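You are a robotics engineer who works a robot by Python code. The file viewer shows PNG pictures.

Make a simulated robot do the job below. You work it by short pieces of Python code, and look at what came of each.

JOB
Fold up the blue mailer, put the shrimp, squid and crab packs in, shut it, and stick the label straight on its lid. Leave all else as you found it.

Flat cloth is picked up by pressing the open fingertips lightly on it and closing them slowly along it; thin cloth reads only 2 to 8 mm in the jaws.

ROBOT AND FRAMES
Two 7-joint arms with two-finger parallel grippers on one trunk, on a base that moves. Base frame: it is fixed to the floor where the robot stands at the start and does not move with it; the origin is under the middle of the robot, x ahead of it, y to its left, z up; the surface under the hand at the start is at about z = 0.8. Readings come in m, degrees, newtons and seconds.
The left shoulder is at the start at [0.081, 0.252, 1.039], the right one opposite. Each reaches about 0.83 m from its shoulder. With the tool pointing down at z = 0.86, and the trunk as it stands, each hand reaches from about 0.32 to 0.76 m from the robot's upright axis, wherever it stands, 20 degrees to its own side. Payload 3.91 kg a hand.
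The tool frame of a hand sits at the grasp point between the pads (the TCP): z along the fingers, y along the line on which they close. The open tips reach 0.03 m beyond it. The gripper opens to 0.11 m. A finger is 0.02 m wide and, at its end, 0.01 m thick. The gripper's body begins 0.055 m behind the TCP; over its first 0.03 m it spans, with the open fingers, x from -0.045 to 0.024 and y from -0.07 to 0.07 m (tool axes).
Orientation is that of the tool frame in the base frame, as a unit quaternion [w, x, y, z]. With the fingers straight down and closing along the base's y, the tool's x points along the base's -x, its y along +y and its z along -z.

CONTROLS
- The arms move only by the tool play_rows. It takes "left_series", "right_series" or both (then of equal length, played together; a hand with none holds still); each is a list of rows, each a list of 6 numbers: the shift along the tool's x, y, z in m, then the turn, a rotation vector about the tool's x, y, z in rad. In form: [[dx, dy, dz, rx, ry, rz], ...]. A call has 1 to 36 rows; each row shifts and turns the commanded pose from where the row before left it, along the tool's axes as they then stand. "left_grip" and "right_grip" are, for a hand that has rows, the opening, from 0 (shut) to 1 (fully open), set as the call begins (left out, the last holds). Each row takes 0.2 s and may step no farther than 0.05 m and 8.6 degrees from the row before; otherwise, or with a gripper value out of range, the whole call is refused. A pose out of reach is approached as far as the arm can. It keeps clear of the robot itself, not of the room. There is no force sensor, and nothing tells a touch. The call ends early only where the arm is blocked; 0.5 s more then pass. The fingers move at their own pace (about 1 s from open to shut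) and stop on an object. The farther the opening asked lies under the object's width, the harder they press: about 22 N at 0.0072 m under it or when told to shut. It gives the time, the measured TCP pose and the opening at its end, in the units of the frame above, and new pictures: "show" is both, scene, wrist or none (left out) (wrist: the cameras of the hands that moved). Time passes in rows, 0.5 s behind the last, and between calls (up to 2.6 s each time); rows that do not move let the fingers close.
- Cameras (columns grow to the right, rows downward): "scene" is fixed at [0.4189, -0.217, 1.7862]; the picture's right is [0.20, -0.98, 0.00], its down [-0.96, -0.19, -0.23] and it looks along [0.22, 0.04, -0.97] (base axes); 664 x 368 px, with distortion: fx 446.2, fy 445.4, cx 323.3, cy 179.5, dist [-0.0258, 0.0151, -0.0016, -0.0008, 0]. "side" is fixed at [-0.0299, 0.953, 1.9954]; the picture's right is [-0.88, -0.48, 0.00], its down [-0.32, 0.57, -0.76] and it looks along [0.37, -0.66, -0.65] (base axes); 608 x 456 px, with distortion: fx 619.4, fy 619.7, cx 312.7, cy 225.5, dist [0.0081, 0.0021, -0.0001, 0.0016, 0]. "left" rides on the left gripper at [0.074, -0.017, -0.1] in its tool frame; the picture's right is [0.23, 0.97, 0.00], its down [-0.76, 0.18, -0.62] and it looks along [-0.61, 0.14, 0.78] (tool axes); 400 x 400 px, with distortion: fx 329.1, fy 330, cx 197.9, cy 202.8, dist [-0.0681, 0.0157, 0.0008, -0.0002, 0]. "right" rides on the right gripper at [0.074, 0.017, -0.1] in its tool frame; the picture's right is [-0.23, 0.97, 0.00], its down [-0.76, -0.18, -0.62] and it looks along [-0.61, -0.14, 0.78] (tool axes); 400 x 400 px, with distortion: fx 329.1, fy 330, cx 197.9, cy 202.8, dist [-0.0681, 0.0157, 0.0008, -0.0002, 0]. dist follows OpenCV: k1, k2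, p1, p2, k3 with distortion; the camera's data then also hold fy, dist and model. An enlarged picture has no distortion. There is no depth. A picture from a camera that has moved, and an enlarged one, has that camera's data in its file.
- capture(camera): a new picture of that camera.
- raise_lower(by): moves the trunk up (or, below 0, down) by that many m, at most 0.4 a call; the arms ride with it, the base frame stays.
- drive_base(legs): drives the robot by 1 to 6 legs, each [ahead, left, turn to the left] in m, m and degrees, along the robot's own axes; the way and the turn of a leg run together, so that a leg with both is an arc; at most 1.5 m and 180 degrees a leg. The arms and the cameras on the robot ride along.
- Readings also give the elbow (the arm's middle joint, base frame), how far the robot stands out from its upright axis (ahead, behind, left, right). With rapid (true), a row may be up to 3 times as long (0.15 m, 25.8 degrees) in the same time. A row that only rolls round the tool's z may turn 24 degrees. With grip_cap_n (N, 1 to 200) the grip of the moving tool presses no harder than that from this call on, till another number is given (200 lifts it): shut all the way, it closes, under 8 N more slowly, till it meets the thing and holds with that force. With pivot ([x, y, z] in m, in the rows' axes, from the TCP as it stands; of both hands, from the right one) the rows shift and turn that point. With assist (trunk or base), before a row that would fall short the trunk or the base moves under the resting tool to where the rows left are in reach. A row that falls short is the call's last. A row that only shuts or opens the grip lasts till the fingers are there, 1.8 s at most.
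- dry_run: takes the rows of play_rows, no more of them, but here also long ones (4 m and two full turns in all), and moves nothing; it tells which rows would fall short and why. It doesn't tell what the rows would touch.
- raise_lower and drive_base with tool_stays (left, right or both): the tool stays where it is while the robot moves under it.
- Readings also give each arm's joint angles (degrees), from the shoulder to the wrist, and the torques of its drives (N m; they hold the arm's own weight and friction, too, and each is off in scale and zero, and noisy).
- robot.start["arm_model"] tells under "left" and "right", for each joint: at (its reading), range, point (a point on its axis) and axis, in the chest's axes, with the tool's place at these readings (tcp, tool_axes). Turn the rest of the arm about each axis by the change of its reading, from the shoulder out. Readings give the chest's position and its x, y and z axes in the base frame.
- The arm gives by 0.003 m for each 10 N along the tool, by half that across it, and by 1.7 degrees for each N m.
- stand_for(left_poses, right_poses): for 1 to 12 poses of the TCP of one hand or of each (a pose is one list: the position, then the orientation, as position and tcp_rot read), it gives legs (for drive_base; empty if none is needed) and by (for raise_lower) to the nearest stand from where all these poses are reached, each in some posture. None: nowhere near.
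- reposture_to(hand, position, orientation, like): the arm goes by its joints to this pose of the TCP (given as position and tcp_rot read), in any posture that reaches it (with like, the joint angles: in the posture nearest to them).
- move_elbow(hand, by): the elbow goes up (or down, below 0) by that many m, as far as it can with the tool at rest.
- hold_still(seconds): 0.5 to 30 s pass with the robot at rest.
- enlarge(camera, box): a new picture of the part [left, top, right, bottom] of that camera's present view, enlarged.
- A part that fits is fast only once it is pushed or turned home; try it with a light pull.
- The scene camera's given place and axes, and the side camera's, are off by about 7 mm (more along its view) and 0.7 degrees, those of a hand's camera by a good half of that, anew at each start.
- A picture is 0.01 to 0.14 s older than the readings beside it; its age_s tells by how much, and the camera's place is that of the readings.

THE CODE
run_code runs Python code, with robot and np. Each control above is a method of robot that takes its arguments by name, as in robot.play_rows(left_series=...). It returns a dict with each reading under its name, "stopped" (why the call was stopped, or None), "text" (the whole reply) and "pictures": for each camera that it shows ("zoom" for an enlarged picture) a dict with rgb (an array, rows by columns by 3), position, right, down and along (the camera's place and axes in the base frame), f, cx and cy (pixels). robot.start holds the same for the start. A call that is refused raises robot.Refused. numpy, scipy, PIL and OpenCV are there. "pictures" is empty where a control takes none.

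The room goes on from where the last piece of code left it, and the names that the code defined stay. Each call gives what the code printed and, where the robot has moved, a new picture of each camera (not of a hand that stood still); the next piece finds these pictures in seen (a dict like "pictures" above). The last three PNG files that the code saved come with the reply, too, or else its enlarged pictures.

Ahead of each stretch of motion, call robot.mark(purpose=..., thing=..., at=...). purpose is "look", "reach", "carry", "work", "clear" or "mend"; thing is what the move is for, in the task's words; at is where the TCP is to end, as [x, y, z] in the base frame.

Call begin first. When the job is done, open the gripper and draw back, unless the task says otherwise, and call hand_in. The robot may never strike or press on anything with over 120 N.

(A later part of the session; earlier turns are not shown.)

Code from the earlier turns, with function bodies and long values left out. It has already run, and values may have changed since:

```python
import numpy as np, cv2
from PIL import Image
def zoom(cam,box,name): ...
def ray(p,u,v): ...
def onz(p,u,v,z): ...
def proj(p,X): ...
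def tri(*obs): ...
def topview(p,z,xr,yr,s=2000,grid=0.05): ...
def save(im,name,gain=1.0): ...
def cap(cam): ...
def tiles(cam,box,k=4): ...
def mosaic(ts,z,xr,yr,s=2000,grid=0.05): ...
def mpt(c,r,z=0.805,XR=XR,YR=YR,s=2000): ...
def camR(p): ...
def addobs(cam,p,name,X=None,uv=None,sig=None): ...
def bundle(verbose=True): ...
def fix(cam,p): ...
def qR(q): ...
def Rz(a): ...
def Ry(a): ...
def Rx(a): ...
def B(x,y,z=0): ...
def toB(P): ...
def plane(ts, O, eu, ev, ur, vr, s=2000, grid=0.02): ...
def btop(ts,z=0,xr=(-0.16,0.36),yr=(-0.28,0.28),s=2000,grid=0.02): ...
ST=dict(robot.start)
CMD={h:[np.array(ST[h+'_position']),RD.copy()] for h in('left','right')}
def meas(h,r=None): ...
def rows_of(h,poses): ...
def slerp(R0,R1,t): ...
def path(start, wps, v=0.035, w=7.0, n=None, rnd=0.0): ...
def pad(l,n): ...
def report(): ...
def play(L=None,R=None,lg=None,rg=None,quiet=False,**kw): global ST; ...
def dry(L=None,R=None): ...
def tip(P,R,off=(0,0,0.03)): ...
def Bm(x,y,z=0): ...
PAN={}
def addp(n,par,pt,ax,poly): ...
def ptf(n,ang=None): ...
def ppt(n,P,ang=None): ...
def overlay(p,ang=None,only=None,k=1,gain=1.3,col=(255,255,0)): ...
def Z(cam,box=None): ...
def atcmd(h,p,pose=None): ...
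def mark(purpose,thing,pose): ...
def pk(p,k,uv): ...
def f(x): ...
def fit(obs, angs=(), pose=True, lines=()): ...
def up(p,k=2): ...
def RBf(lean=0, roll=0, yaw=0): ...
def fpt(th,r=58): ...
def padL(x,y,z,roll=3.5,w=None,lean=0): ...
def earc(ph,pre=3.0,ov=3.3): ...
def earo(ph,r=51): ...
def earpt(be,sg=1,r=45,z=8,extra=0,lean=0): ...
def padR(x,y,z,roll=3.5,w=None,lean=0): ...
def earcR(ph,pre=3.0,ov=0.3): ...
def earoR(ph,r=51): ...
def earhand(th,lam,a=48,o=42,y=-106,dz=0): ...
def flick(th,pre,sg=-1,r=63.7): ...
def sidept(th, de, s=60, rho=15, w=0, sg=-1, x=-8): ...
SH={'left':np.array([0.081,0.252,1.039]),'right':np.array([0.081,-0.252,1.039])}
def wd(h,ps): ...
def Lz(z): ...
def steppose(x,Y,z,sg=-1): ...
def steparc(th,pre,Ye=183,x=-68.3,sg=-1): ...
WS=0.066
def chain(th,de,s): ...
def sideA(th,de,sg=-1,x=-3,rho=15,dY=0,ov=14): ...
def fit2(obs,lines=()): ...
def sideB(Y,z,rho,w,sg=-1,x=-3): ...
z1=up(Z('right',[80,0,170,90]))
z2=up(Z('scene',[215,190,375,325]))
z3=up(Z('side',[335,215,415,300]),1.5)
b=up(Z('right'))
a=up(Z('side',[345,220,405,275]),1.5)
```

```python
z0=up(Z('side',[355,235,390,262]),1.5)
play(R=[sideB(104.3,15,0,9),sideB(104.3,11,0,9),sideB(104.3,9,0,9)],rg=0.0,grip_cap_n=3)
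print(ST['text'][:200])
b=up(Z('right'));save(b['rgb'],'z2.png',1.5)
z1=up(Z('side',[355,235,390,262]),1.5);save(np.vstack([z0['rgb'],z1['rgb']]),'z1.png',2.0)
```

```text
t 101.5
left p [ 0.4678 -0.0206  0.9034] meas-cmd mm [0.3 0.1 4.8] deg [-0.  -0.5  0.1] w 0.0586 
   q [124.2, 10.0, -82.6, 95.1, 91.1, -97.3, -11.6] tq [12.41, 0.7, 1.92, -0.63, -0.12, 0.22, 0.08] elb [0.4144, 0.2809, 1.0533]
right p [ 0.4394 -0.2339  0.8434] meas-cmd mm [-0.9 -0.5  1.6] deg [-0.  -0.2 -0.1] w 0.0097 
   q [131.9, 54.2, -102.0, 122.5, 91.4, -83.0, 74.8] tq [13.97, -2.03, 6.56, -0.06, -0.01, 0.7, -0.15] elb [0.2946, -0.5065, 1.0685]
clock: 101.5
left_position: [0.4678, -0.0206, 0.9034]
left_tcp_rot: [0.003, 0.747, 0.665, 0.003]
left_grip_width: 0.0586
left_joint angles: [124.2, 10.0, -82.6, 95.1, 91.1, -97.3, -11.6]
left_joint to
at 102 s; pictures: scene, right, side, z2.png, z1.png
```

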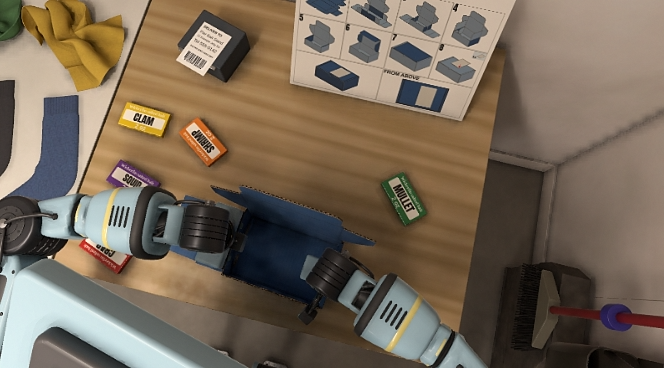

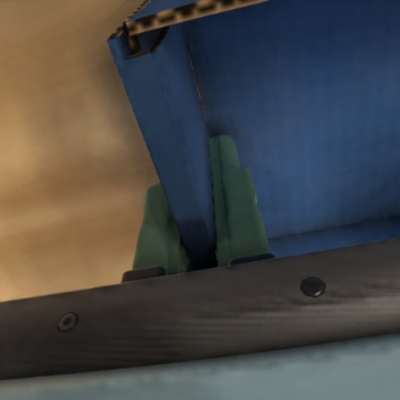

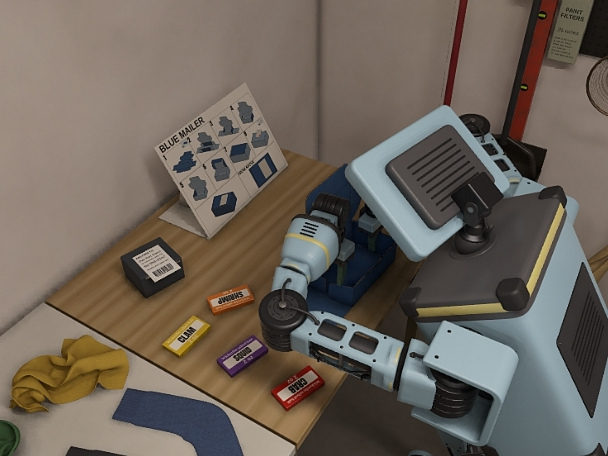

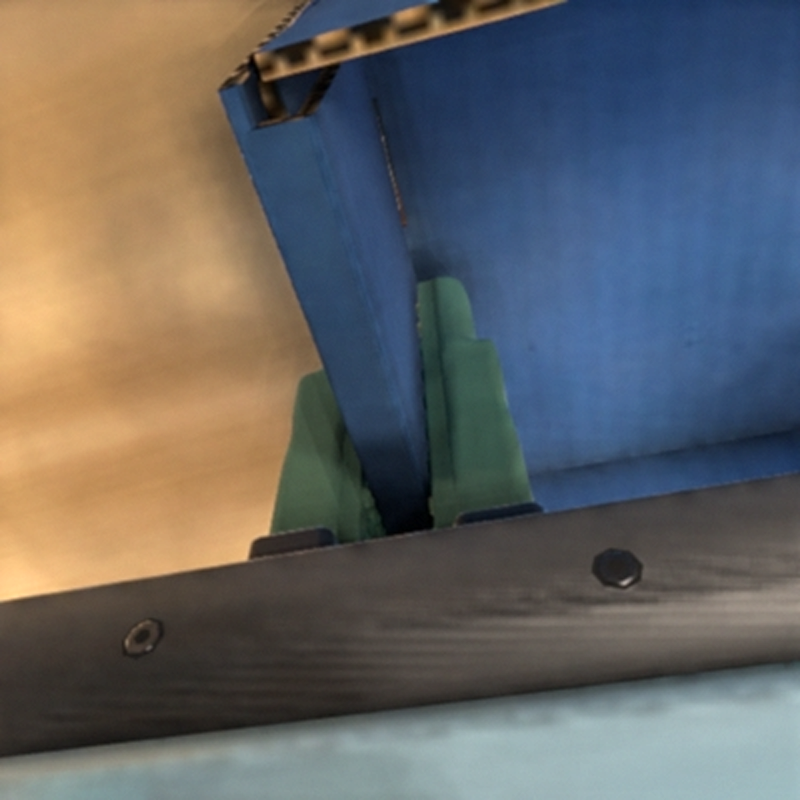

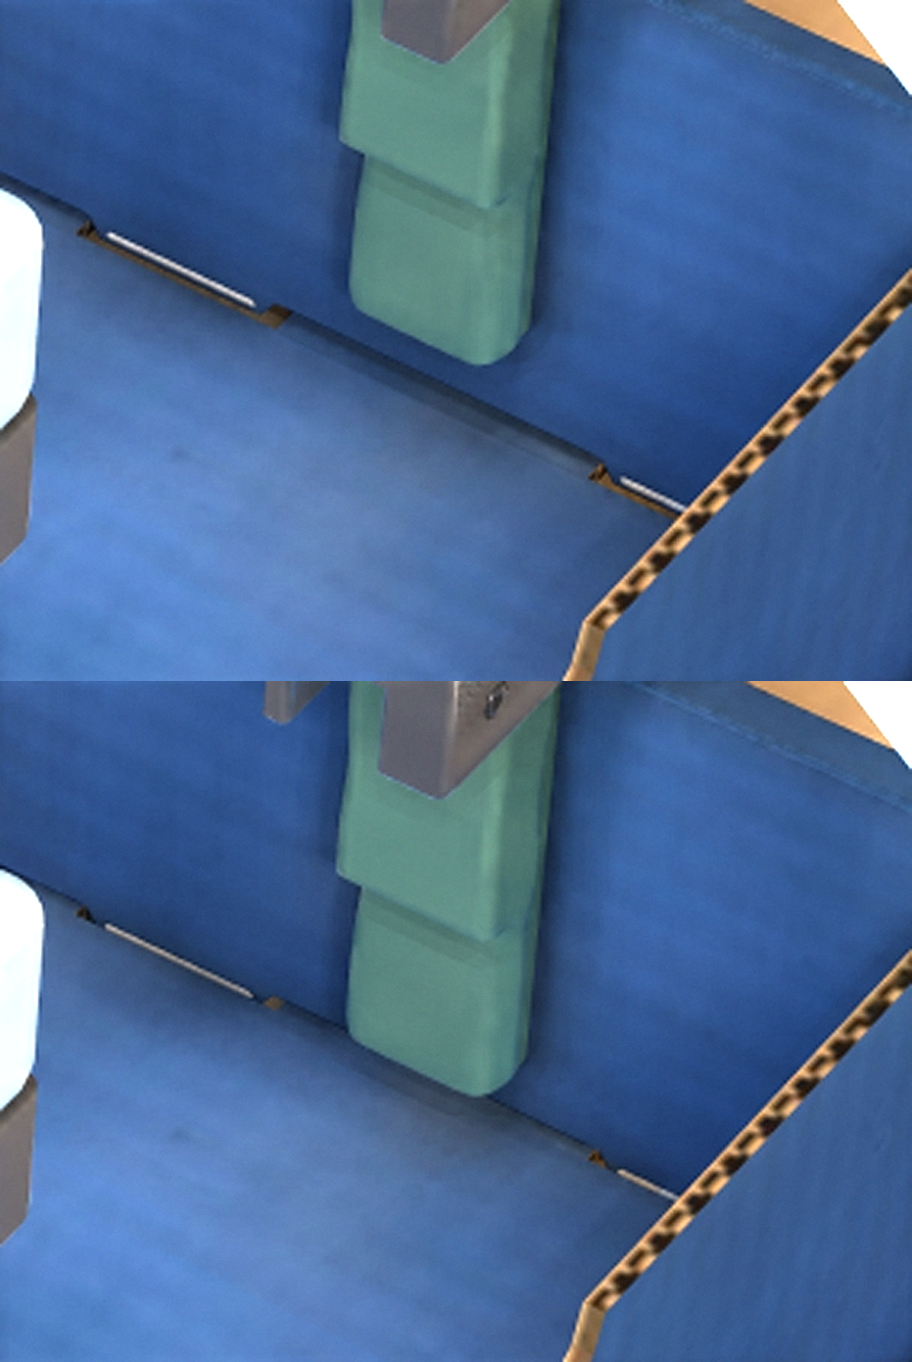

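```python
print(ST['text'])
mark('clear','blue mailer right side wall',sideB(85,40,0,44))
play(R=[tuple(CMD['right']),(CMD['right'][0]+[0,0,0.012],CMD['right'][1])],rg=0.4,grip_cap_n=200)
print(ST['text'][-200:])
z1=up(Z('side',[345,222,405,275]),1.5);save(z1['rgb'],'z1.png',2.0)
z2=up(Z('scene',[215,190,375,325]));save(overlay(z2),'z2.png')
```

```text
clock: 101.5
left_position: [0.4678, -0.0206, 0.9034]
left_tcp_rot: [0.003, 0.747, 0.665, 0.003]
left_grip_width: 0.0586
left_joint angles: [124.2, 10.0, -82.6, 95.1, 91.1, -97.3, -11.6]
left_joint torques: [12.41, 0.7, 1.92, -0.63, -0.12, 0.22, 0.08]
left_elbow: [0.4144, 0.2809, 1.0533]
right_position: [0.4394, -0.2339, 0.8434]
right_tcp_rot: [0.002, 0.061, 0.998, 0.0]
right_grip_width: 0.0097
right_joint angles: [131.9, 54.2, -102.0, 122.5, 91.4, -83.0, 74.8]
right_joint torques: [13.97, -2.03, 6.56, -0.06, -0.01, 0.7, -0.15]
right_elbow: [0.2946, -0.5065, 1.0685]
right joints allow a turn about the tool's z of: [90.0, -240.0]
trunk travel left (down, up): [-0.301, 0.213]
robot x, y, heading: [0.0017, 0.0002, -0.3]
stands out: [0.526, 0.316, 0.338, 0.573]
chest position: [0.0625, -0.0002, 1.0544]
chest axes: [[0.8358, -0.0001, -0.5491], [0.0001, 1.0, 0.0], [0.5491, 0.0, 0.8358]]
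t 102.8
left p [ 0.4679 -0.0206  0.9033] meas-cmd mm [0.4 0.1 4.7] deg [ 0.1 -0.4  0.1] w 0.0586 
   q [124.2, 10.0, -82.6, 95.1, 91.2, -97.3, -11.5] tq [12.37, 0.94, 2.25, -0.13, -0.12, 0.17, 0.09] elb [0.4144, 0.2809, 1.0533]
right p [ 0.4389 -0.2325  0.8534] meas-cmd mm [-1.4  0.9 -0.4] deg [ 0.1 -0.2 -0.1] w 0.0436 
   q [132.6, 54.2, -101.1, 122.6, 92.5, -84.0, 74.9] tq [17.47, -0.77, 8.27, -0.48, 0.14, -0.09, -0.11] elb [0.2983, -0.504, 1.0732]
, y, heading: [0.0017, 0.0002, -0.3]
stands out: [0.526, 0.315, 0.338, 0.573]
chest position: [0.0628, -0.0001, 1.0544]
chest axes: [[0.8357, 0.0, -0.5493], [0.0, 1.0, -0.0001], [0.5493, 0.0, 0.8357]]
at 103 s; pictures: scene, right, side, z1.png, z2.png
```

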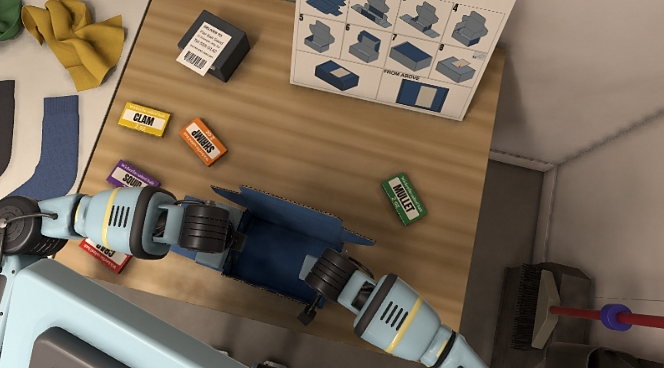

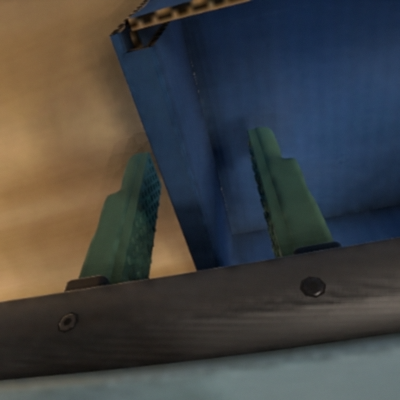

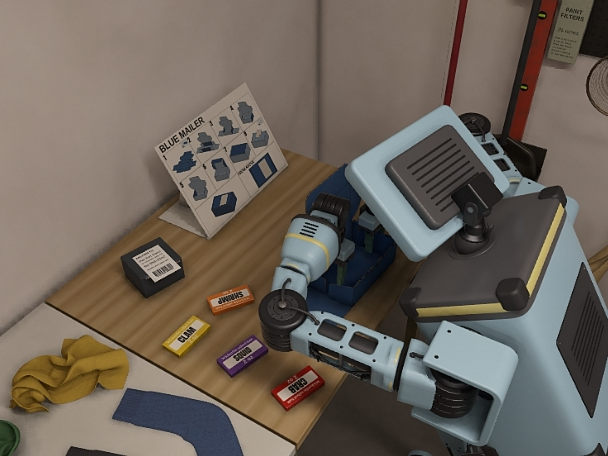

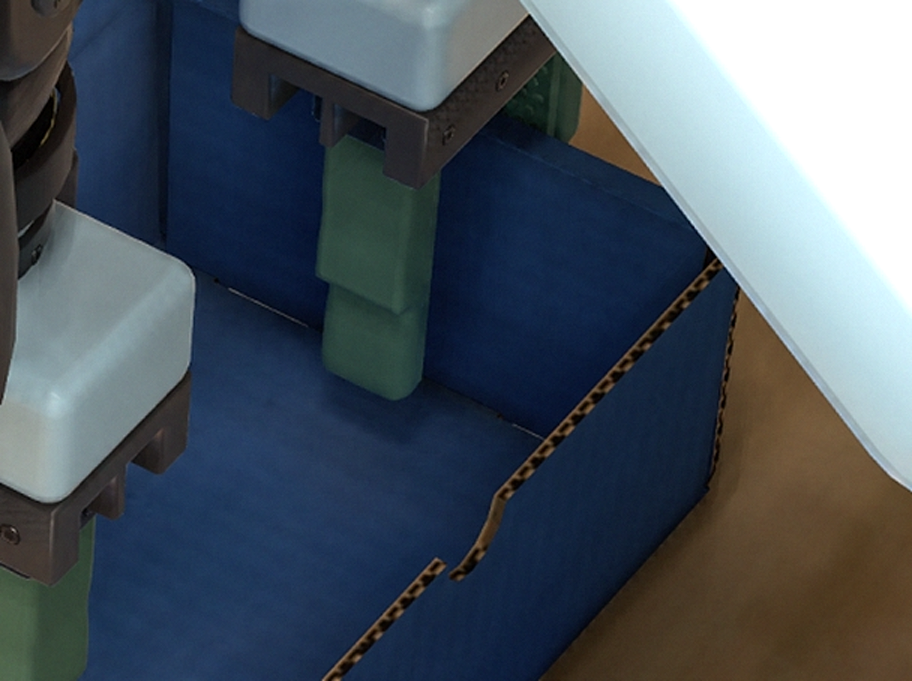

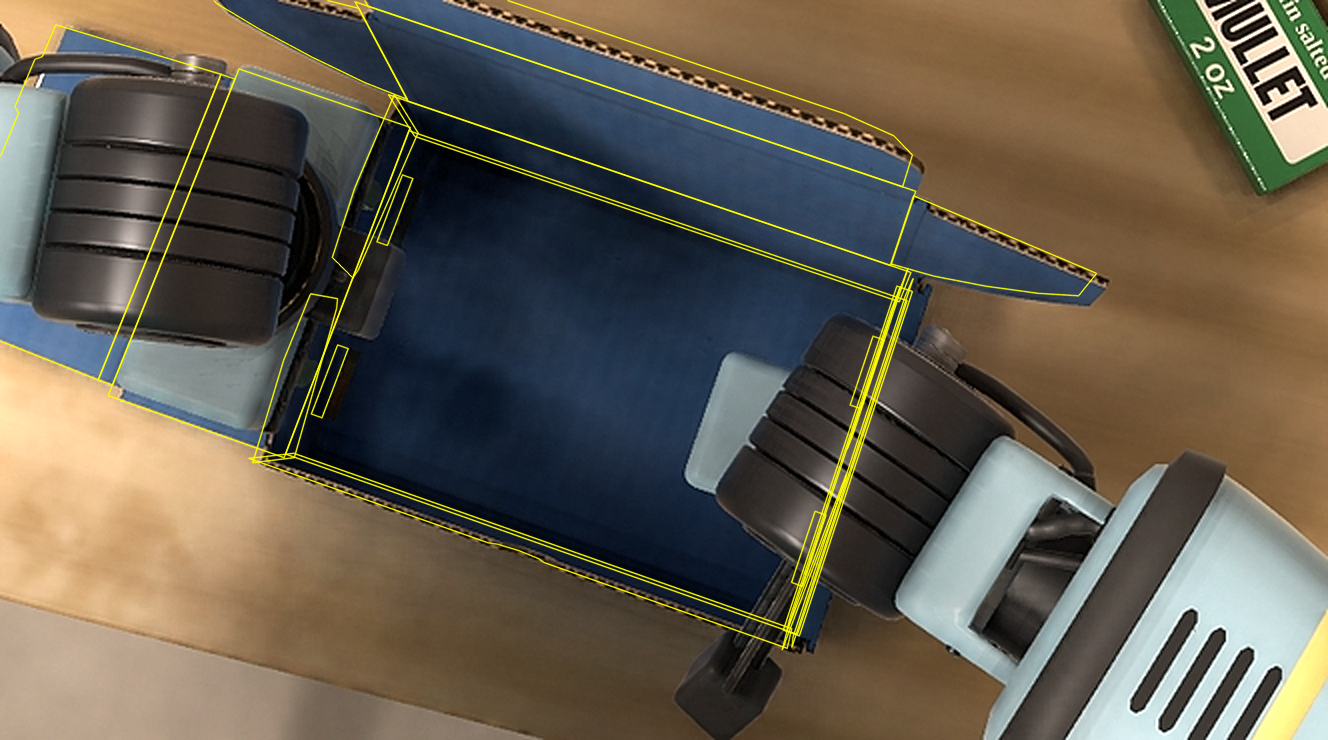

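```python
fit([(z2,(68,30),'inL',(63.3,263.5,0)),(z2,(123,397),'outL',(-70.5,184.3,0)),(z2,(1108,282),'flR',(249,-163.5,-1)),(z2,(927,200),'lid',(279.5,-97.5,-1)),(z2,(345,385),'base',(-36.5,102,0)),(z2,(265,461),'front',(-143.5,105.5,-1.3)),(z2,(802,650),'front',(-143.5,-105.5,-1.3)),(z2,(403,99),'back',(144.3,105.5,-1.3))],['back','front'])
RZR=RBf(0,0,90)
Rp=path(CMD['right'],[tip(Bm(-2,-104,50),RBf(0,0,12)),tip(Bm(-2,-105,90),RBf(0,0,45)),tip(Bm(-2,-105.5,92),RBf(0,0,78)),tip(Bm(-2,-105.5,80),RZR)],w=7.8,rnd=0.008)
Rp2=[tip(Bm(-2,-105.5,z),RZR) for z in (75,71.5,71)]
dry(R=Rp+Rp2)
mark('reach','blue mailer right side wall',Rp[-1])
play(R=Rp,rg=0.68,quiet=True)
mark('work','blue mailer right side wall',Rp2[-1])
play(R=Rp2)
z1=up(Z('side',[345,222,405,275]),1.5);save(z1['rgb'],'z1.png',2.0)
b=up(Z('right'));save(overlay(b),'z2.png')
```

```text
box [ 0.4567 -0.1315  0.8028] -6.72 {'back': np.float64(87.5), 'front': np.float64(88.0)} res [ 0.6  0.3  0.2 -1.   0.2  0.1  0.3 -0.8  0.1 -0.5 -0.8 -0.1  0.3  0.7  0.1 -0.3  0.3  0.1  0.3 -0.5 -0.   0.3  0.6  0.2]
every row is in reach
t 106.7
left p [ 0.4679 -0.0205  0.9034] meas-cmd mm [0.4 0.2 4.8] deg [-0.1 -0.6  0.1] w 0.0582 
   q [124.6, 10.0, -83.2, 95.1, 91.4, -96.7, -11.6] tq [11.73, 1.09, 2.11, -0.91, 0.0, 0.18, 0.08] elb [0.4135, 0.2796, 1.0559]
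right p [ 0.4424 -0.2357  0.9091] meas-cmd mm [0.  0.4 5.3] deg [ 0.2 -0.1 -0.1] w 0.0742 
   q [134.4, 54.7, -93.2, 121.1, 98.5, -91.5, -16.9] tq [10.97, -1.13, 3.94, -0.52, 0.1, -0.1, -0.14] elb [0.291, -0.5059, 1.0817]
at 107 s; pictures: scene, right, side, z1.png, z2.png
```

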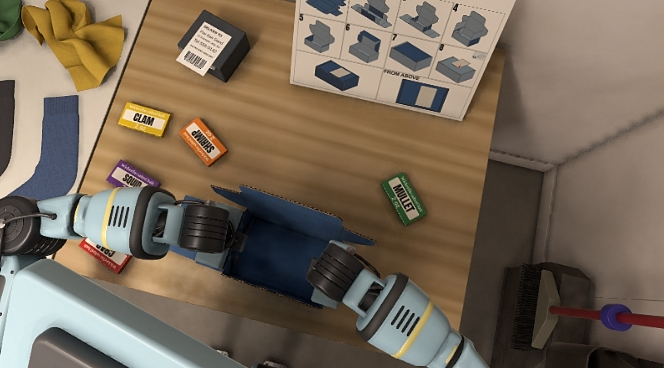

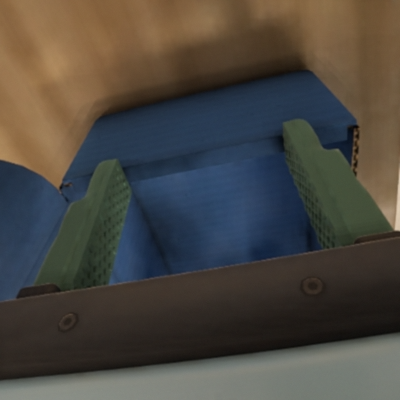

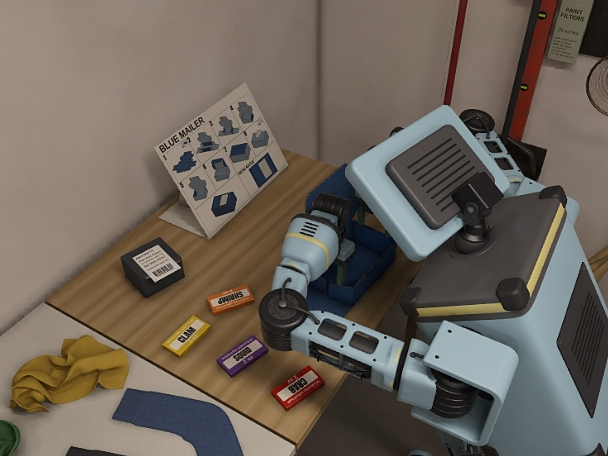

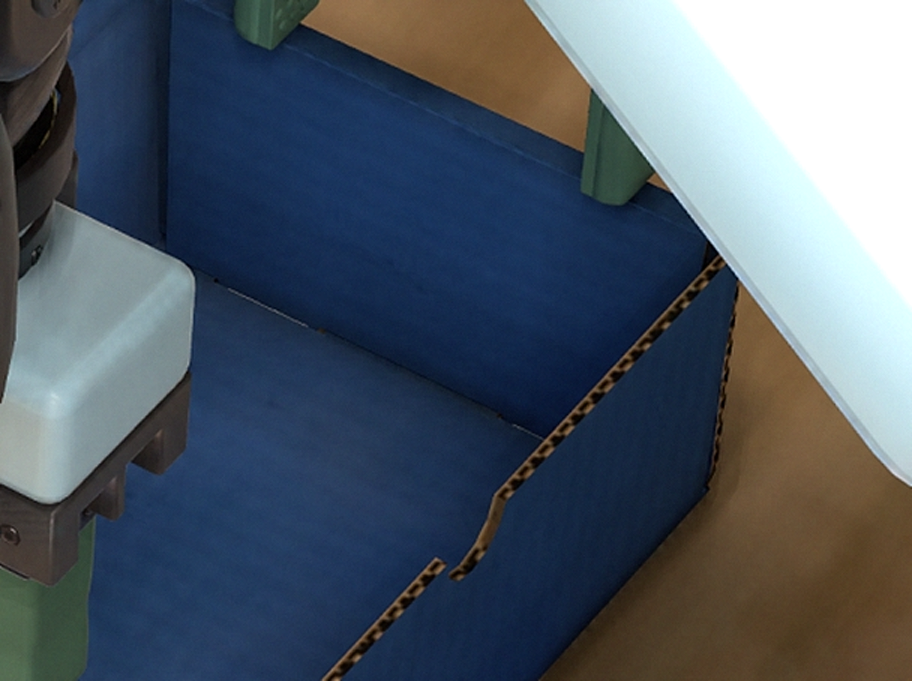

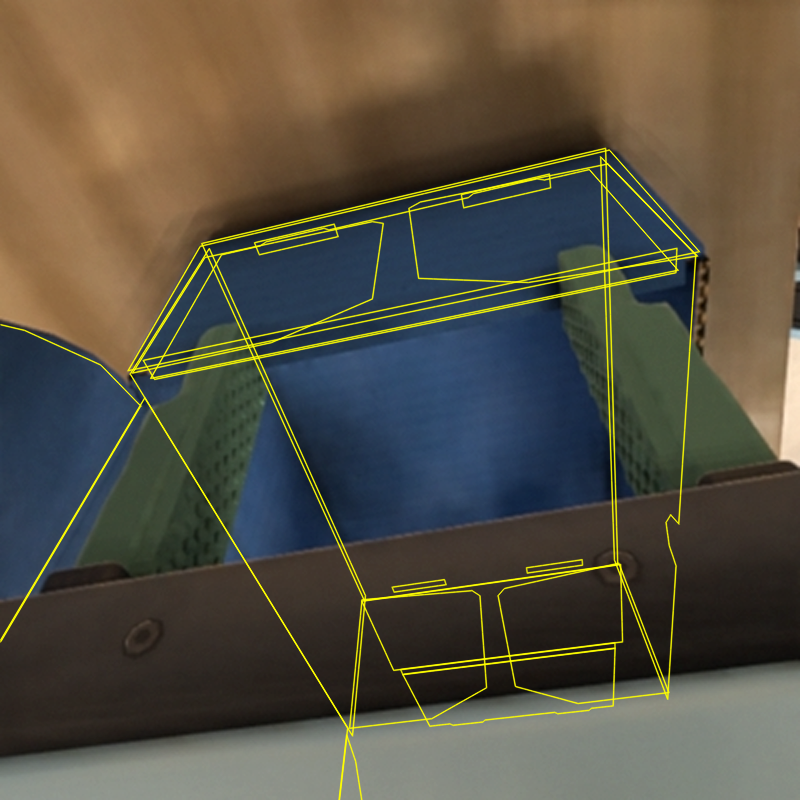

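```python
import inspect
s=Z('scene');save(s['rgb'],'a.png',1.3)
s2=Z('scene',[60,100,360,340]);Image.fromarray(overlay(s2)).save('b.png')
d=Z('side');save(d['rgb'],'c.png',1.3)
print(s['rgb'].shape,s2['rgb'].shape,d['rgb'].shape)
print(PAN)
print(ST['text'])
print(SH,WS)
```

```text
(370, 664, 3) (370, 664, 3) (454, 608, 3)
{'base': (None, array([0., 0., 0.]), array([0., 1., 0.]), array([[ -69. , -108.3,    0. ],
       [  69. , -108.3,    0. ],
       [  69. ,  108.3,    0. ],
       [ -69. ,  108.3,    0. ]])), 'front': ('base', array([-69. ,   0. ,  -1.3]), array([0., 1., 0.]), array([[ -69. , -105.5,    0. ],
       [-143.5, -105.5,    0. ],
       [-143.5,  -11. ,    0. ],
       [-137. ,   -8. ,    0. ],
       [-133.5,    0. ,    0. ],
       [-137. ,    8. ,    0. ],
       [-143.5,   11. ,    0. ],
       [-143.5,  105.5,    0. ],
       [ -69. ,  105.5,    0. ]])), 'back': ('base', array([69. ,  0. , -1.3]), array([ 0., -1.,  0.]), array([[  69. , -105.5,    0. ],
       [ 144.3, -105.5,    0. ],
       [ 144.3,  105.5,    0. ],
       [  69. ,  105.5,    0. ]])), 'lid': ('back', array([144.3,   0. ,  -1.3]), array([ 0., -1.,  0.]), array([[144.3, -97.5,   0. ],
       [279.5, -97.5,   0. ],
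       [279.5,  97.5,   0. ],
       [144.3,  97.5,   0. ]])), 'tuck': ('lid', array([279.5,   0. ,  -1.3]), array([ 0., -1.,  0.]), array([[279.5, -93. ,   0. ],
       [326. , -93. ,   0. ],
       [342. , -86. ,   0. ],
       [348.5, -70. ,   0. ],
       [348.5,  70. ,   0. ],
       [342. ,  86. ,   0. ],
       [326. ,  93. ,   0. ],
       [279.5,  93. ,   0. ]])), 'feL': ('front', array([  0. , 105.3,  -1.3]), array([1., 0., 0.]), array([[ -72.5,  105.3,    0. ],
       [ -72.5,  166. ,    0. ],
       [ -76. ,  170. ,    0. ],
       [-126. ,  170. ,    0. ],
       [-139. ,  144. ,    0. ],
       [-141.5,  105.3,    0. ]])), 'beL': ('back', array([  0. , 105.3,  -1.3]), array([1., 0., 0.]), array([[ 72.5, 105.3,   0. ],
       [ 72.5, 166. ,   0. ],
       [ 76. , 170. ,   0. ],
       [126. , 170. ,   0. ],
       [139. , 144. ,   0. ],
       [141.5, 105.3,   0. ]])), 'flL': ('lid', array([ 0. , 97.3, -1.3]), array([1., 0., 0.]), array([[147.5,  97.3,   0. ],
       [152. , 114. ,   0. ],
       [166. , 133. ,   0. ],
       [185. , 151. ,   0. ],
       [204. , 163.5,   0. ],
       [249. , 163.5,   0. ],
       [272. ,  97.3,   0. ]])), 'outL': ('base', array([  0. , 108.3,  -1.3]), array([1., 0., 0.]), array([[-70.5, 108.3,   0. ],
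       [ 70.5, 108.3,   0. ],
       [ 70.5, 184.3,   0. ],
       [-70.5, 184.3,   0. ]])), 'rollL': ('outL', array([  0. , 184.3,  -1.3]), array([1., 0., 0.]), array([[-66. , 184.3,   0. ],
       [ 66. , 184.3,   0. ],
       [ 66. , 190.5,   0. ],
       [-66. , 190.5,   0. ]])), 'inL': ('rollL', array([  0. , 190.5,  -1.3]), array([1., 0., 0.]), array([[-66. , 190.5,   0. ],
       [ 66. , 190.5,   0. ],
       [ 63.3, 263.5,   0. ],
       [ 49. , 263.5,   0. ],
       [ 47. , 266. ,   0. ],
       [ 26. , 266. ,   0. ],
       [ 24. , 263.5,   0. ],
       [-24. , 263.5,   0. ],
       [-26. , 266. ,   0. ],
       [-47. , 266. ,   0. ],
       [-49. , 263.5,   0. ],
       [-63.3, 263.5,   0. ]])), 'slot0L': ('base', array([0., 0., 0.]), array([1., 0., 0.]), array([[ 22. ,  99.7,   0. ],
       [ 51. ,  99.7,   0. ],
       [ 51. , 104.3,   0. ],
       [ 22. , 104.3,   0. ]])), 'slot1L': ('base', array([0., 0., 0.]), array([1., 0., 0.]), array([[-51. ,  99.7,   0. ],
       [-22. ,  99.7,   0. ],
       [-22. , 104.3,   0. ],
       [-51. , 104.3,   0. ]])), 'feR': ('front', array([   0. , -105.3,   -1.3]), array([-1.,  0.,  0.]), array([[ -72.5, -105.3,    0. ],
       [ -72.5, -166. ,    0. ],
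       [ -76. , -170. ,    0. ],
       [-126. , -170. ,    0. ],
       [-139. , -144. ,    0. ],
       [-141.5, -105.3,    0. ]])), 'beR': ('back', array([   0. , -105.3,   -1.3]), array([-1.,  0.,  0.]), array([[  72.5, -105.3,    0. ],
       [  72.5, -166. ,    0. ],
       [  76. , -170. ,    0. ],
       [ 126. , -170. ,    0. ],
       [ 139. , -144. ,    0. ],
       [ 141.5, -105.3,    0. ]])), 'flR': ('lid', array([  0. , -97.3,  -1.3]), array([-1.,  0.,  0.]), array([[ 147.5,  -97.3,    0. ],
       [ 152. , -114. ,    0. ],
       [ 166. , -133. ,    0. ],
       [ 185. , -151. ,    0. ],
       [ 204. , -163.5,    0. ],
       [ 249. , -163.5,    0. ],
       [ 272. ,  -97.3,    0. ]])), 'outR': ('base', array([   0. , -108.3,   -1.3]), array([-1.,  0.,  0.]), array([[ -70.5, -108.3,    0. ],
       [  70.5, -108.3,    0. ],
       [  70.5, -184.3,    0. ],
       [ -70.5, -184.3,    0. ]])), 'rollR': ('outR', array([   0. , -184.3,   -1.3]), array([-1.,  0.,  0.]), array([[ -66. , -184.3,    0. ],
       [  66. , -184.3,    0. ],
       [  66. , -190.5,    0. ],
       [ -66. , -190.5,    0. ]])), 'inR': ('rollR', array([   0. , -190.5,   -1.3]), array([-1.,  0.,  0.]), array([[ -66. , -190.5,    0. ],
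       [  66. , -190.5,    0. ],
       [  63.3, -263.5,    0. ],
       [  49. , -263.5,    0. ],
       [  47. , -266. ,    0. ],
       [  26. , -266. ,    0. ],
       [  24. , -263.5,    0. ],
       [ -24. , -263.5,    0. ],
       [ -26. , -266. ,    0. ],
       [ -47. , -266. ,    0. ],
       [ -49. , -263.5,    0. ],
       [ -63.3, -263.5,    0. ]])), 'slot0R': ('base', array([0., 0., 0.]), array([1., 0., 0.]), array([[  22. ,  -99.7,    0. ],
       [  51. ,  -99.7,    0. ],
       [  51. , -104.3,    0. ],
       [  22. , -104.3,    0. ]])), 'slot1R': ('base', array([0., 0., 0.]), array([1., 0., 0.]), array([[ -51. ,  -99.7,    0. ],
       [ -22. ,  -99.7,    0. ],
       [ -22. , -104.3,    0. ],
       [ -51. , -104.3,    0. ]]))}
clock: 106.7
left_position: [0.4679, -0.0205, 0.9034]
left_tcp_rot: [0.004, 0.747, 0.665, 0.003]
left_grip_width: 0.0582
left_joint angles: [124.6, 10.0, -83.2, 95.1, 91.4, -96.7, -11.6]
left_joint torques: [11.73, 1.09, 2.11, -0.91, 0.0, 0.18, 0.08]
left_elbow: [0.4135, 0.2796, 1.0559]
right_position: [0.4424, -0.2357, 0.9091]
right_tcp_rot: [0.002, -0.664, 0.748, 0.001]
right_grip_width: 0.0742
right_joint angles: [134.4, 54.7, -93.2, 121.1, 98.5, -91.5, -16.9]
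right_joint torques: [10.97, -1.13, 3.94, -0.52, 0.1, -0.1, -0.14]
right_elbow: [0.291, -0.5059, 1.0817]
right joints allow a turn about the tool's z of: [190.0, -150.0]
trunk travel left (down, up): [-0.301, 0.213]
robot x, y, heading: [0.0017, 0.0002, -0.3]
stands out: [0.526, 0.316, 0.338, 0.571]
chest position: [0.0615, -0.0001, 1.0539]
chest axes: [[0.8363, -0.0002, -0.5483], [0.0, 1.0, -0.0004], [0.5483, 0.0003, 0.8363]]
{'left': array([0.081, 0.252, 1.039]), 'right': array([ 0.081, -0.252,  1.039])} 0.066
at 107 s; pictures: a.png, b.png, c.png
```

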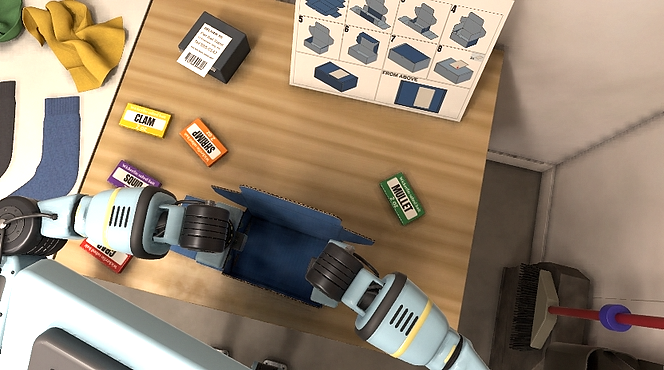

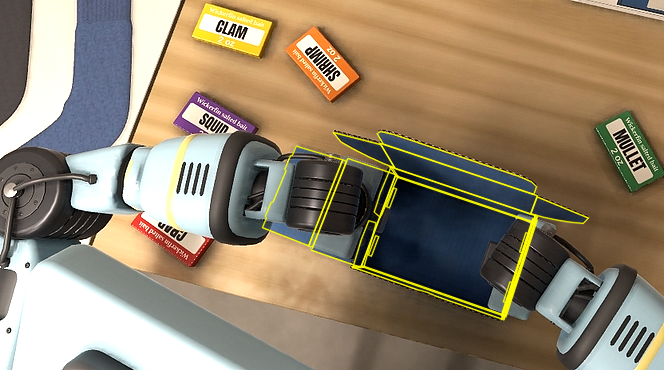

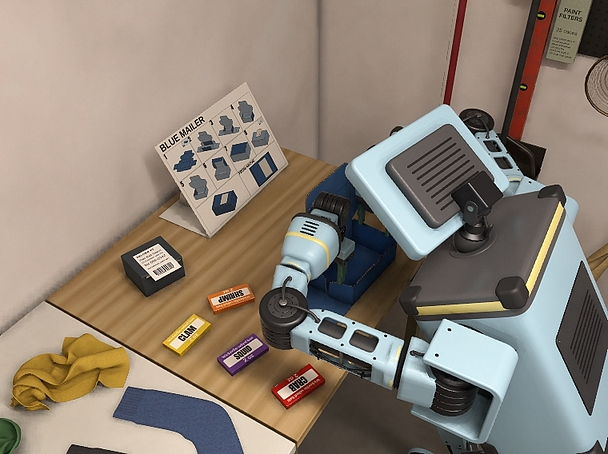

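```python
pS=Z('side',[150,270,340,420]);save(pS['rgb'],'a.png',1.3)
pT=Z('scene',[60,90,260,290]);save(pT['rgb'],'b.png',1.1)
print(pS['rgb'].shape,pT['rgb'].shape)
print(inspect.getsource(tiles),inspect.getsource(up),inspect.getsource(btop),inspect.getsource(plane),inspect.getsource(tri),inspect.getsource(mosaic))
```

```text
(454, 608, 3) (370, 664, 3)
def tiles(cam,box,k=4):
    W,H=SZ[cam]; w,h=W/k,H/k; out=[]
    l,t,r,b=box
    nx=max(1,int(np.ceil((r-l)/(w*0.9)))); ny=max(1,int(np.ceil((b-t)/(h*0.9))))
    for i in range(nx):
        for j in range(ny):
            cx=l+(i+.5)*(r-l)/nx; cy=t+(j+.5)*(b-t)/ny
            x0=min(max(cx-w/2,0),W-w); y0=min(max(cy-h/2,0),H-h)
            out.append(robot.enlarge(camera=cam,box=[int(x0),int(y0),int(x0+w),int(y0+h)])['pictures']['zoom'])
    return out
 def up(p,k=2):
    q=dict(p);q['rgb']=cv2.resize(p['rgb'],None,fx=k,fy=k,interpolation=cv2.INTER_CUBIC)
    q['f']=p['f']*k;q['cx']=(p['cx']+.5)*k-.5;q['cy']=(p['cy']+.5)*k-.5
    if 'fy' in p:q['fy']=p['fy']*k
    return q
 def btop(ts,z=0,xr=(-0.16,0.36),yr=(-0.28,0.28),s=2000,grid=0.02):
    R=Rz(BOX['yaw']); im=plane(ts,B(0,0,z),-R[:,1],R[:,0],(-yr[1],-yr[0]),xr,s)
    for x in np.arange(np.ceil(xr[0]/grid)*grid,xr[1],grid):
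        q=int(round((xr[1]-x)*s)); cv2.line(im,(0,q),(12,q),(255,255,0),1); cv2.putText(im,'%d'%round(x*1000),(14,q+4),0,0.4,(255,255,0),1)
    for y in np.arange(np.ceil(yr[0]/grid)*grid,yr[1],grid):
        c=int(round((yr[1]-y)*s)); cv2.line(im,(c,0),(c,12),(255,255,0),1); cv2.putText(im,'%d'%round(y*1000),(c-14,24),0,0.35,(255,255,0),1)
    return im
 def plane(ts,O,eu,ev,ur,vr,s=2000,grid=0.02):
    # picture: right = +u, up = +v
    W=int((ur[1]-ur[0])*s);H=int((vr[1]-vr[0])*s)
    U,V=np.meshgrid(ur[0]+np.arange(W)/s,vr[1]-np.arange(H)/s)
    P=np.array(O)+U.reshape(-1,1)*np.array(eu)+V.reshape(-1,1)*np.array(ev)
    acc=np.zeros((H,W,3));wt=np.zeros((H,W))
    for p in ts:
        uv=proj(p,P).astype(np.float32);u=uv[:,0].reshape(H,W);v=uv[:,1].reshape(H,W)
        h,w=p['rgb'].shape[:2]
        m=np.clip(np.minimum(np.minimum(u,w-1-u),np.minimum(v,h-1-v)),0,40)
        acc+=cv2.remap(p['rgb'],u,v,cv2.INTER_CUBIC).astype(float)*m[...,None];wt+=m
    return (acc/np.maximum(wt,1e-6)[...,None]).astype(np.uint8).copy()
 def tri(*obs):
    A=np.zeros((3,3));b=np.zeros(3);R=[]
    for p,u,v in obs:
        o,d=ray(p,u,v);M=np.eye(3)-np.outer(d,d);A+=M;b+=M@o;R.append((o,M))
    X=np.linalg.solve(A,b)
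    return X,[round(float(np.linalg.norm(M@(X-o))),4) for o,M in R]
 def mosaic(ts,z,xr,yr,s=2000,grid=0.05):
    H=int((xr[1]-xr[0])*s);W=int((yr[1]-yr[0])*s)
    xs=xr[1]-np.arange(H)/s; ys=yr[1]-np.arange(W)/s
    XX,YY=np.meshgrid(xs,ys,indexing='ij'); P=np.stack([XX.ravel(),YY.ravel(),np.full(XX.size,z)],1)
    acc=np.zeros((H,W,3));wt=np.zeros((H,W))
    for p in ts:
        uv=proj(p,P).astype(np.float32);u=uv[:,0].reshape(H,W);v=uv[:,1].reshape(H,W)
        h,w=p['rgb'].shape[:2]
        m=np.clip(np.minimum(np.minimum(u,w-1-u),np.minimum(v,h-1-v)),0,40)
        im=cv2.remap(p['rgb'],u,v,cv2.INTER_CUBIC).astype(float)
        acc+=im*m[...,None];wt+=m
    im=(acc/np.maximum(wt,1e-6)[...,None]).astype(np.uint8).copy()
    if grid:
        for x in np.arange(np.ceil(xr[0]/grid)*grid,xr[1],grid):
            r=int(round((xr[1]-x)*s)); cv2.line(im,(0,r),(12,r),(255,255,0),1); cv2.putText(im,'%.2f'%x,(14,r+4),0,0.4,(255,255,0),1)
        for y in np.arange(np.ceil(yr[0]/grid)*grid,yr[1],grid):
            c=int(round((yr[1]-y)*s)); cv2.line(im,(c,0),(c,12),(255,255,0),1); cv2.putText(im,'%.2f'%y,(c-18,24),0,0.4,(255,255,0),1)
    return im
at 107 s; pictures: a.png, b.png
```

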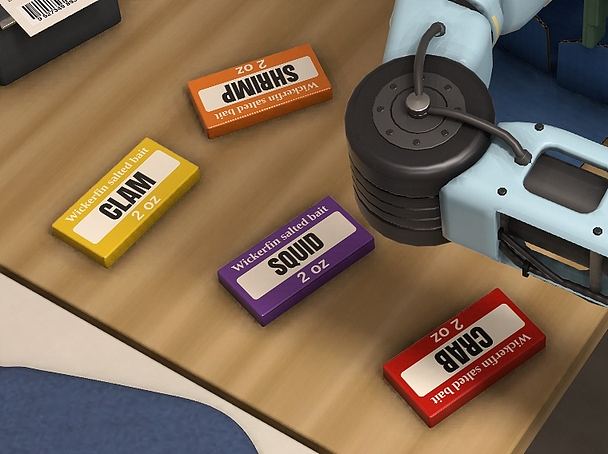

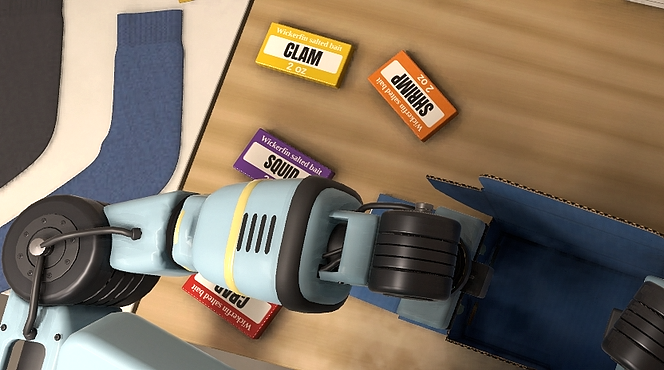

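```python
p1=up(Z('side',[202,273,262,318]),1);p2=Z('side',[210,326,274,378]);p3=Z('side',[264,358,330,412])
im=np.vstack([np.hstack([p1['rgb'],p2['rgb']]),np.hstack([p3['rgb'],p3['rgb']*0])]);save(im,'a.png',1.3)
p4=Z('scene',[170,110,240,175]);save(p4['rgb'],'b.png',1.0)
print(im.shape)
```

```text
(908, 1216, 3)
at 107 s; pictures: a.png, b.png
```

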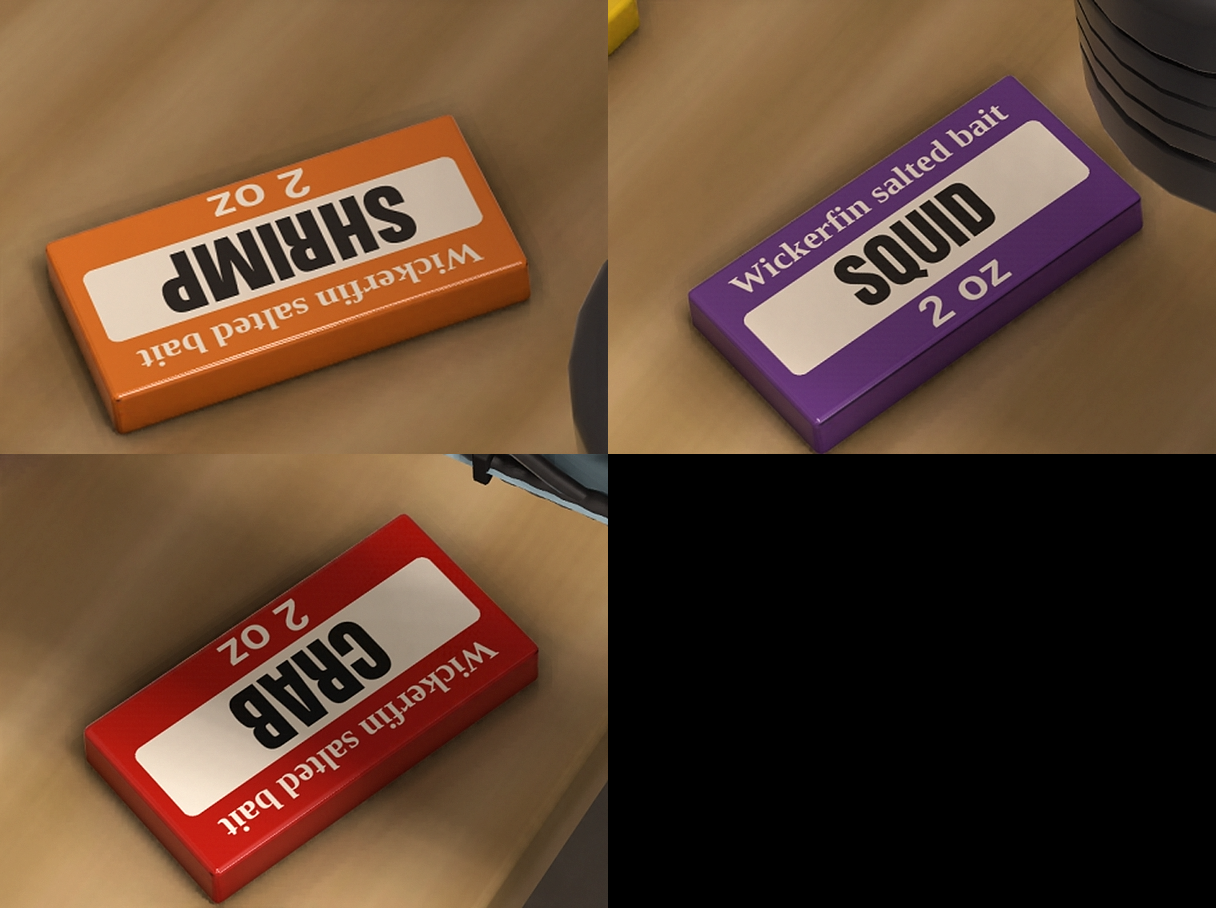

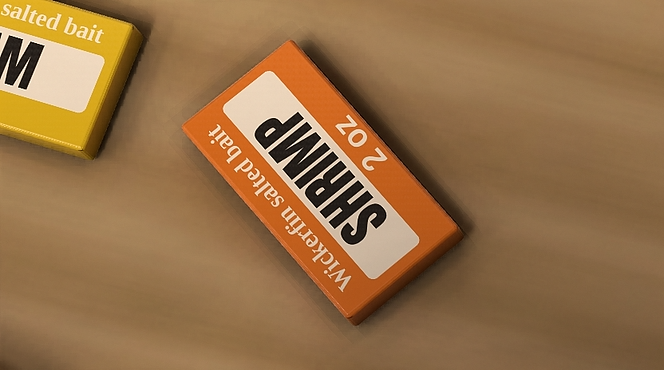

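```python
sh_s=[(47,245),(452,114),(528,262),(118,400)]; sh_t=[(290,39),(457,227),(349,317),(182,125)]
for a,b in zip(sh_s,sh_t): print(tri((p1,*a),(p4,*b)))
# height from the vertical edge
def hgt(p,top,bot):
    Pb=onz(p,*bot,0.8);o,d=ray(p,*top)
    t=np.linalg.lstsq(np.c_[d,-np.array([0,0,1.])],Pb-o,rcond=None)[0];return t[1]
print(hgt(p1,(118,400),(119,434)),hgt(p1,(528,262),(529,298)),hgt(p3,(218,874-454),(218,905-454)))
PK={}
for n,p,c in (('shrimp',p1,sh_s),('squid',p2,[(689-608,293),(1010-608,73),(1141-608,196),(820-608,423)]),('crab',p3,[(85,731-454),(403,513-454),(539,648-454),(218,874-454)])):
    P=np.array([onz(p,*q,0.817) for q in c]);PK[n]=P
    e=(P[1]-P[0]+P[2]-P[3])/2;f=(P[3]-P[0]+P[2]-P[1])/2
    print(n,P.mean(0),'L',np.linalg.norm(e),'W',np.linalg.norm(f),'ang',np.degrees(np.arctan2(e[1],e[0])),np.degrees(np.arctan2(f[1],f[0])))
    print(np.round([toB(x)*1000 for x in P]))
```

```text
(array([0.735 , 0.1424, 0.8136]), [0.0002, 0.0002])
(array([0.6707, 0.0546, 0.8137]), [0.0003, 0.0003])
(array([0.6255, 0.0877, 0.8132]), [0.0001, 0.0001])
(array([0.6894, 0.1754, 0.8133]), [0.0006, 0.0006])
0.012489285080140843 0.013440718271486813 0.014263784610959774
shrimp [0.6777 0.1175 0.817 ] L 0.10820093321929616 W 0.056440722048463156 ang -126.0427328931992 143.95098508104496
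[[242. 307.  14.]
 [188. 212.  14.]
 [139. 240.  14.]
 [192. 334.  14.]]
squid [0.5526 0.2476 0.817 ] L 0.10799442781679475 W 0.056586775295516416 ang -108.16397222044884 162.00115860278945
[[ 89. 435.  14.]
 [ 68. 329.  14.]
 [ 12. 341.  14.]
 [ 34. 446.  14.]]
crab [0.3955 0.2602 0.817 ] L 0.10794375518330937 W 0.05635825540552847 ang -111.2833081720658 159.27463761240423
[[ -66.  427.   14.]
 [ -93.  323.   14.]
 [-148.  337.   14.]
 [-120.  441.   14.]]
at 107 s; pictures: none, as the robot has not moved
```

```python
for n in PK: pass
PKc={'shrimp':[(47,245),(452,114),(528,262),(118,400)]}
for n,p,c in (('shrimp',p1,sh_s),('squid',p2,[(689-608,293),(1010-608,73),(1141-608,196),(820-608,423)]),('crab',p3,[(85,731-454),(403,513-454),(539,648-454),(218,874-454)])):
    PK[n]=np.array([onz(p,*q,0.8135) for q in c])
H=steppose(-68.5,189,2,1)
print(toB(H[0]),toB(CMD['left'][0]))
w1=tip(Bm(-4,111,92),RBf(0,0,-90));w2=tip(Bm(-45,120,104),RBf(0,0,-75));w3=tip(Bm(-90,135,98),RBf(0,0,-7))
L=path(CMD['left'],[w1,w2],v=0.025,rnd=0.01)
L2=path(L[-1],[w3,steppose(-72,191,60,1),H],v=0.03,rnd=0.015)
dry(L=L+L2);print(len(L),len(L2),wd('left',L+L2))
for th,de in ((20,0),(25,5),(32,13)):
    P,R=sideA(th,de,1,dY=9 if th==20 else 0)
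    print(th,[np.round(toB(P+R@np.array([0,y,0.03]))*1000) for y in (-0.043,-0.033,0.033,0.043)])
```

```text
[-0.0851  0.1356  0.032 ] [-0.0022  0.1113  0.0958]
every row is in reach
5 14 [0.476 0.474 0.461 0.447 0.44  0.438 0.433 0.428 0.424 0.419 0.414 0.409 0.405 0.4   0.395 0.39  0.387 0.388 0.389]
20 [array([ -3., 260.,  37.]), array([ -3., 270.,  34.]), array([ -3., 333.,  17.]), array([ -3., 343.,  15.])]
25 [array([ -3., 243.,  55.]), array([ -3., 253.,  53.]), array([ -3., 316.,  36.]), array([ -3., 326.,  33.])]
32 [array([ -3., 227.,  80.]), array([ -3., 236.,  77.]), array([ -3., 300.,  60.]), array([ -3., 310.,  58.])]
at 107 s; pictures: scene, side
```

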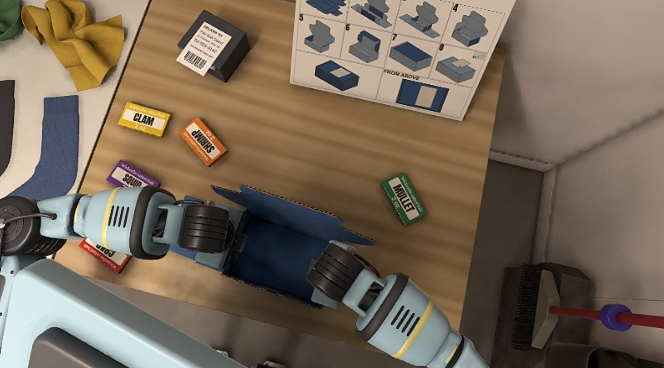

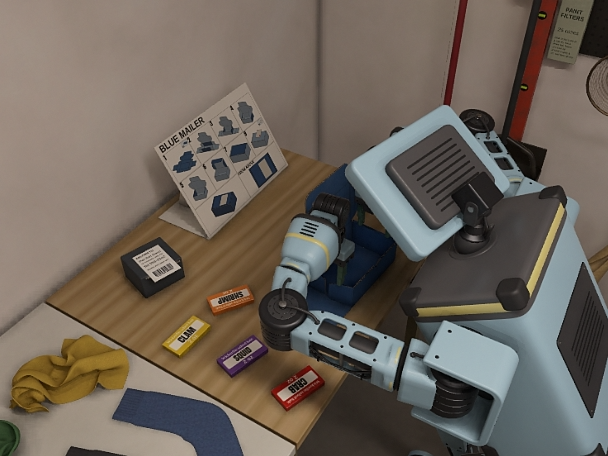

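```python
mark('reach','left side wall of the blue mailer',H)
play(L=L)
s2=Z('scene',[170,160,410,335]);Image.fromarray(overlay(s2)).save('a.png')
d=Z('side',[280,190,420,330]);Image.fromarray(overlay(d,gain=1.8)).save('b.png')
save(d['rgb'],'c.png',2.2)
```

```text
t 108.1
left p [ 0.4263 -0.0071  0.9345] meas-cmd mm [ 0.2 -0.  -2.3] deg [0.2 0.  0.5] w 0.0593 
   q [127.0, 12.4, -79.8, 104.1, 96.3, -100.0, 11.2] tq [16.19, 1.81, 6.47, -0.7, -0.13, 0.1, -0.03] elb [0.4125, 0.2956, 1.0717]
right p [ 0.4425 -0.2357  0.909 ] meas-cmd mm [0.1 0.4 5.2] deg [ 0.3 -0.2 -0.1] w 0.0742 
   q [134.4, 54.7, -93.1, 121.1, 98.6, -91.5, -16.9] tq [11.91, -1.82, 3.92, -0.14, -0.29, -0.05, -0.09] elb [0.291, -0.5059, 1.0817]
at 108 s; pictures: scene, left, side, a.png, b.png, c.png
```

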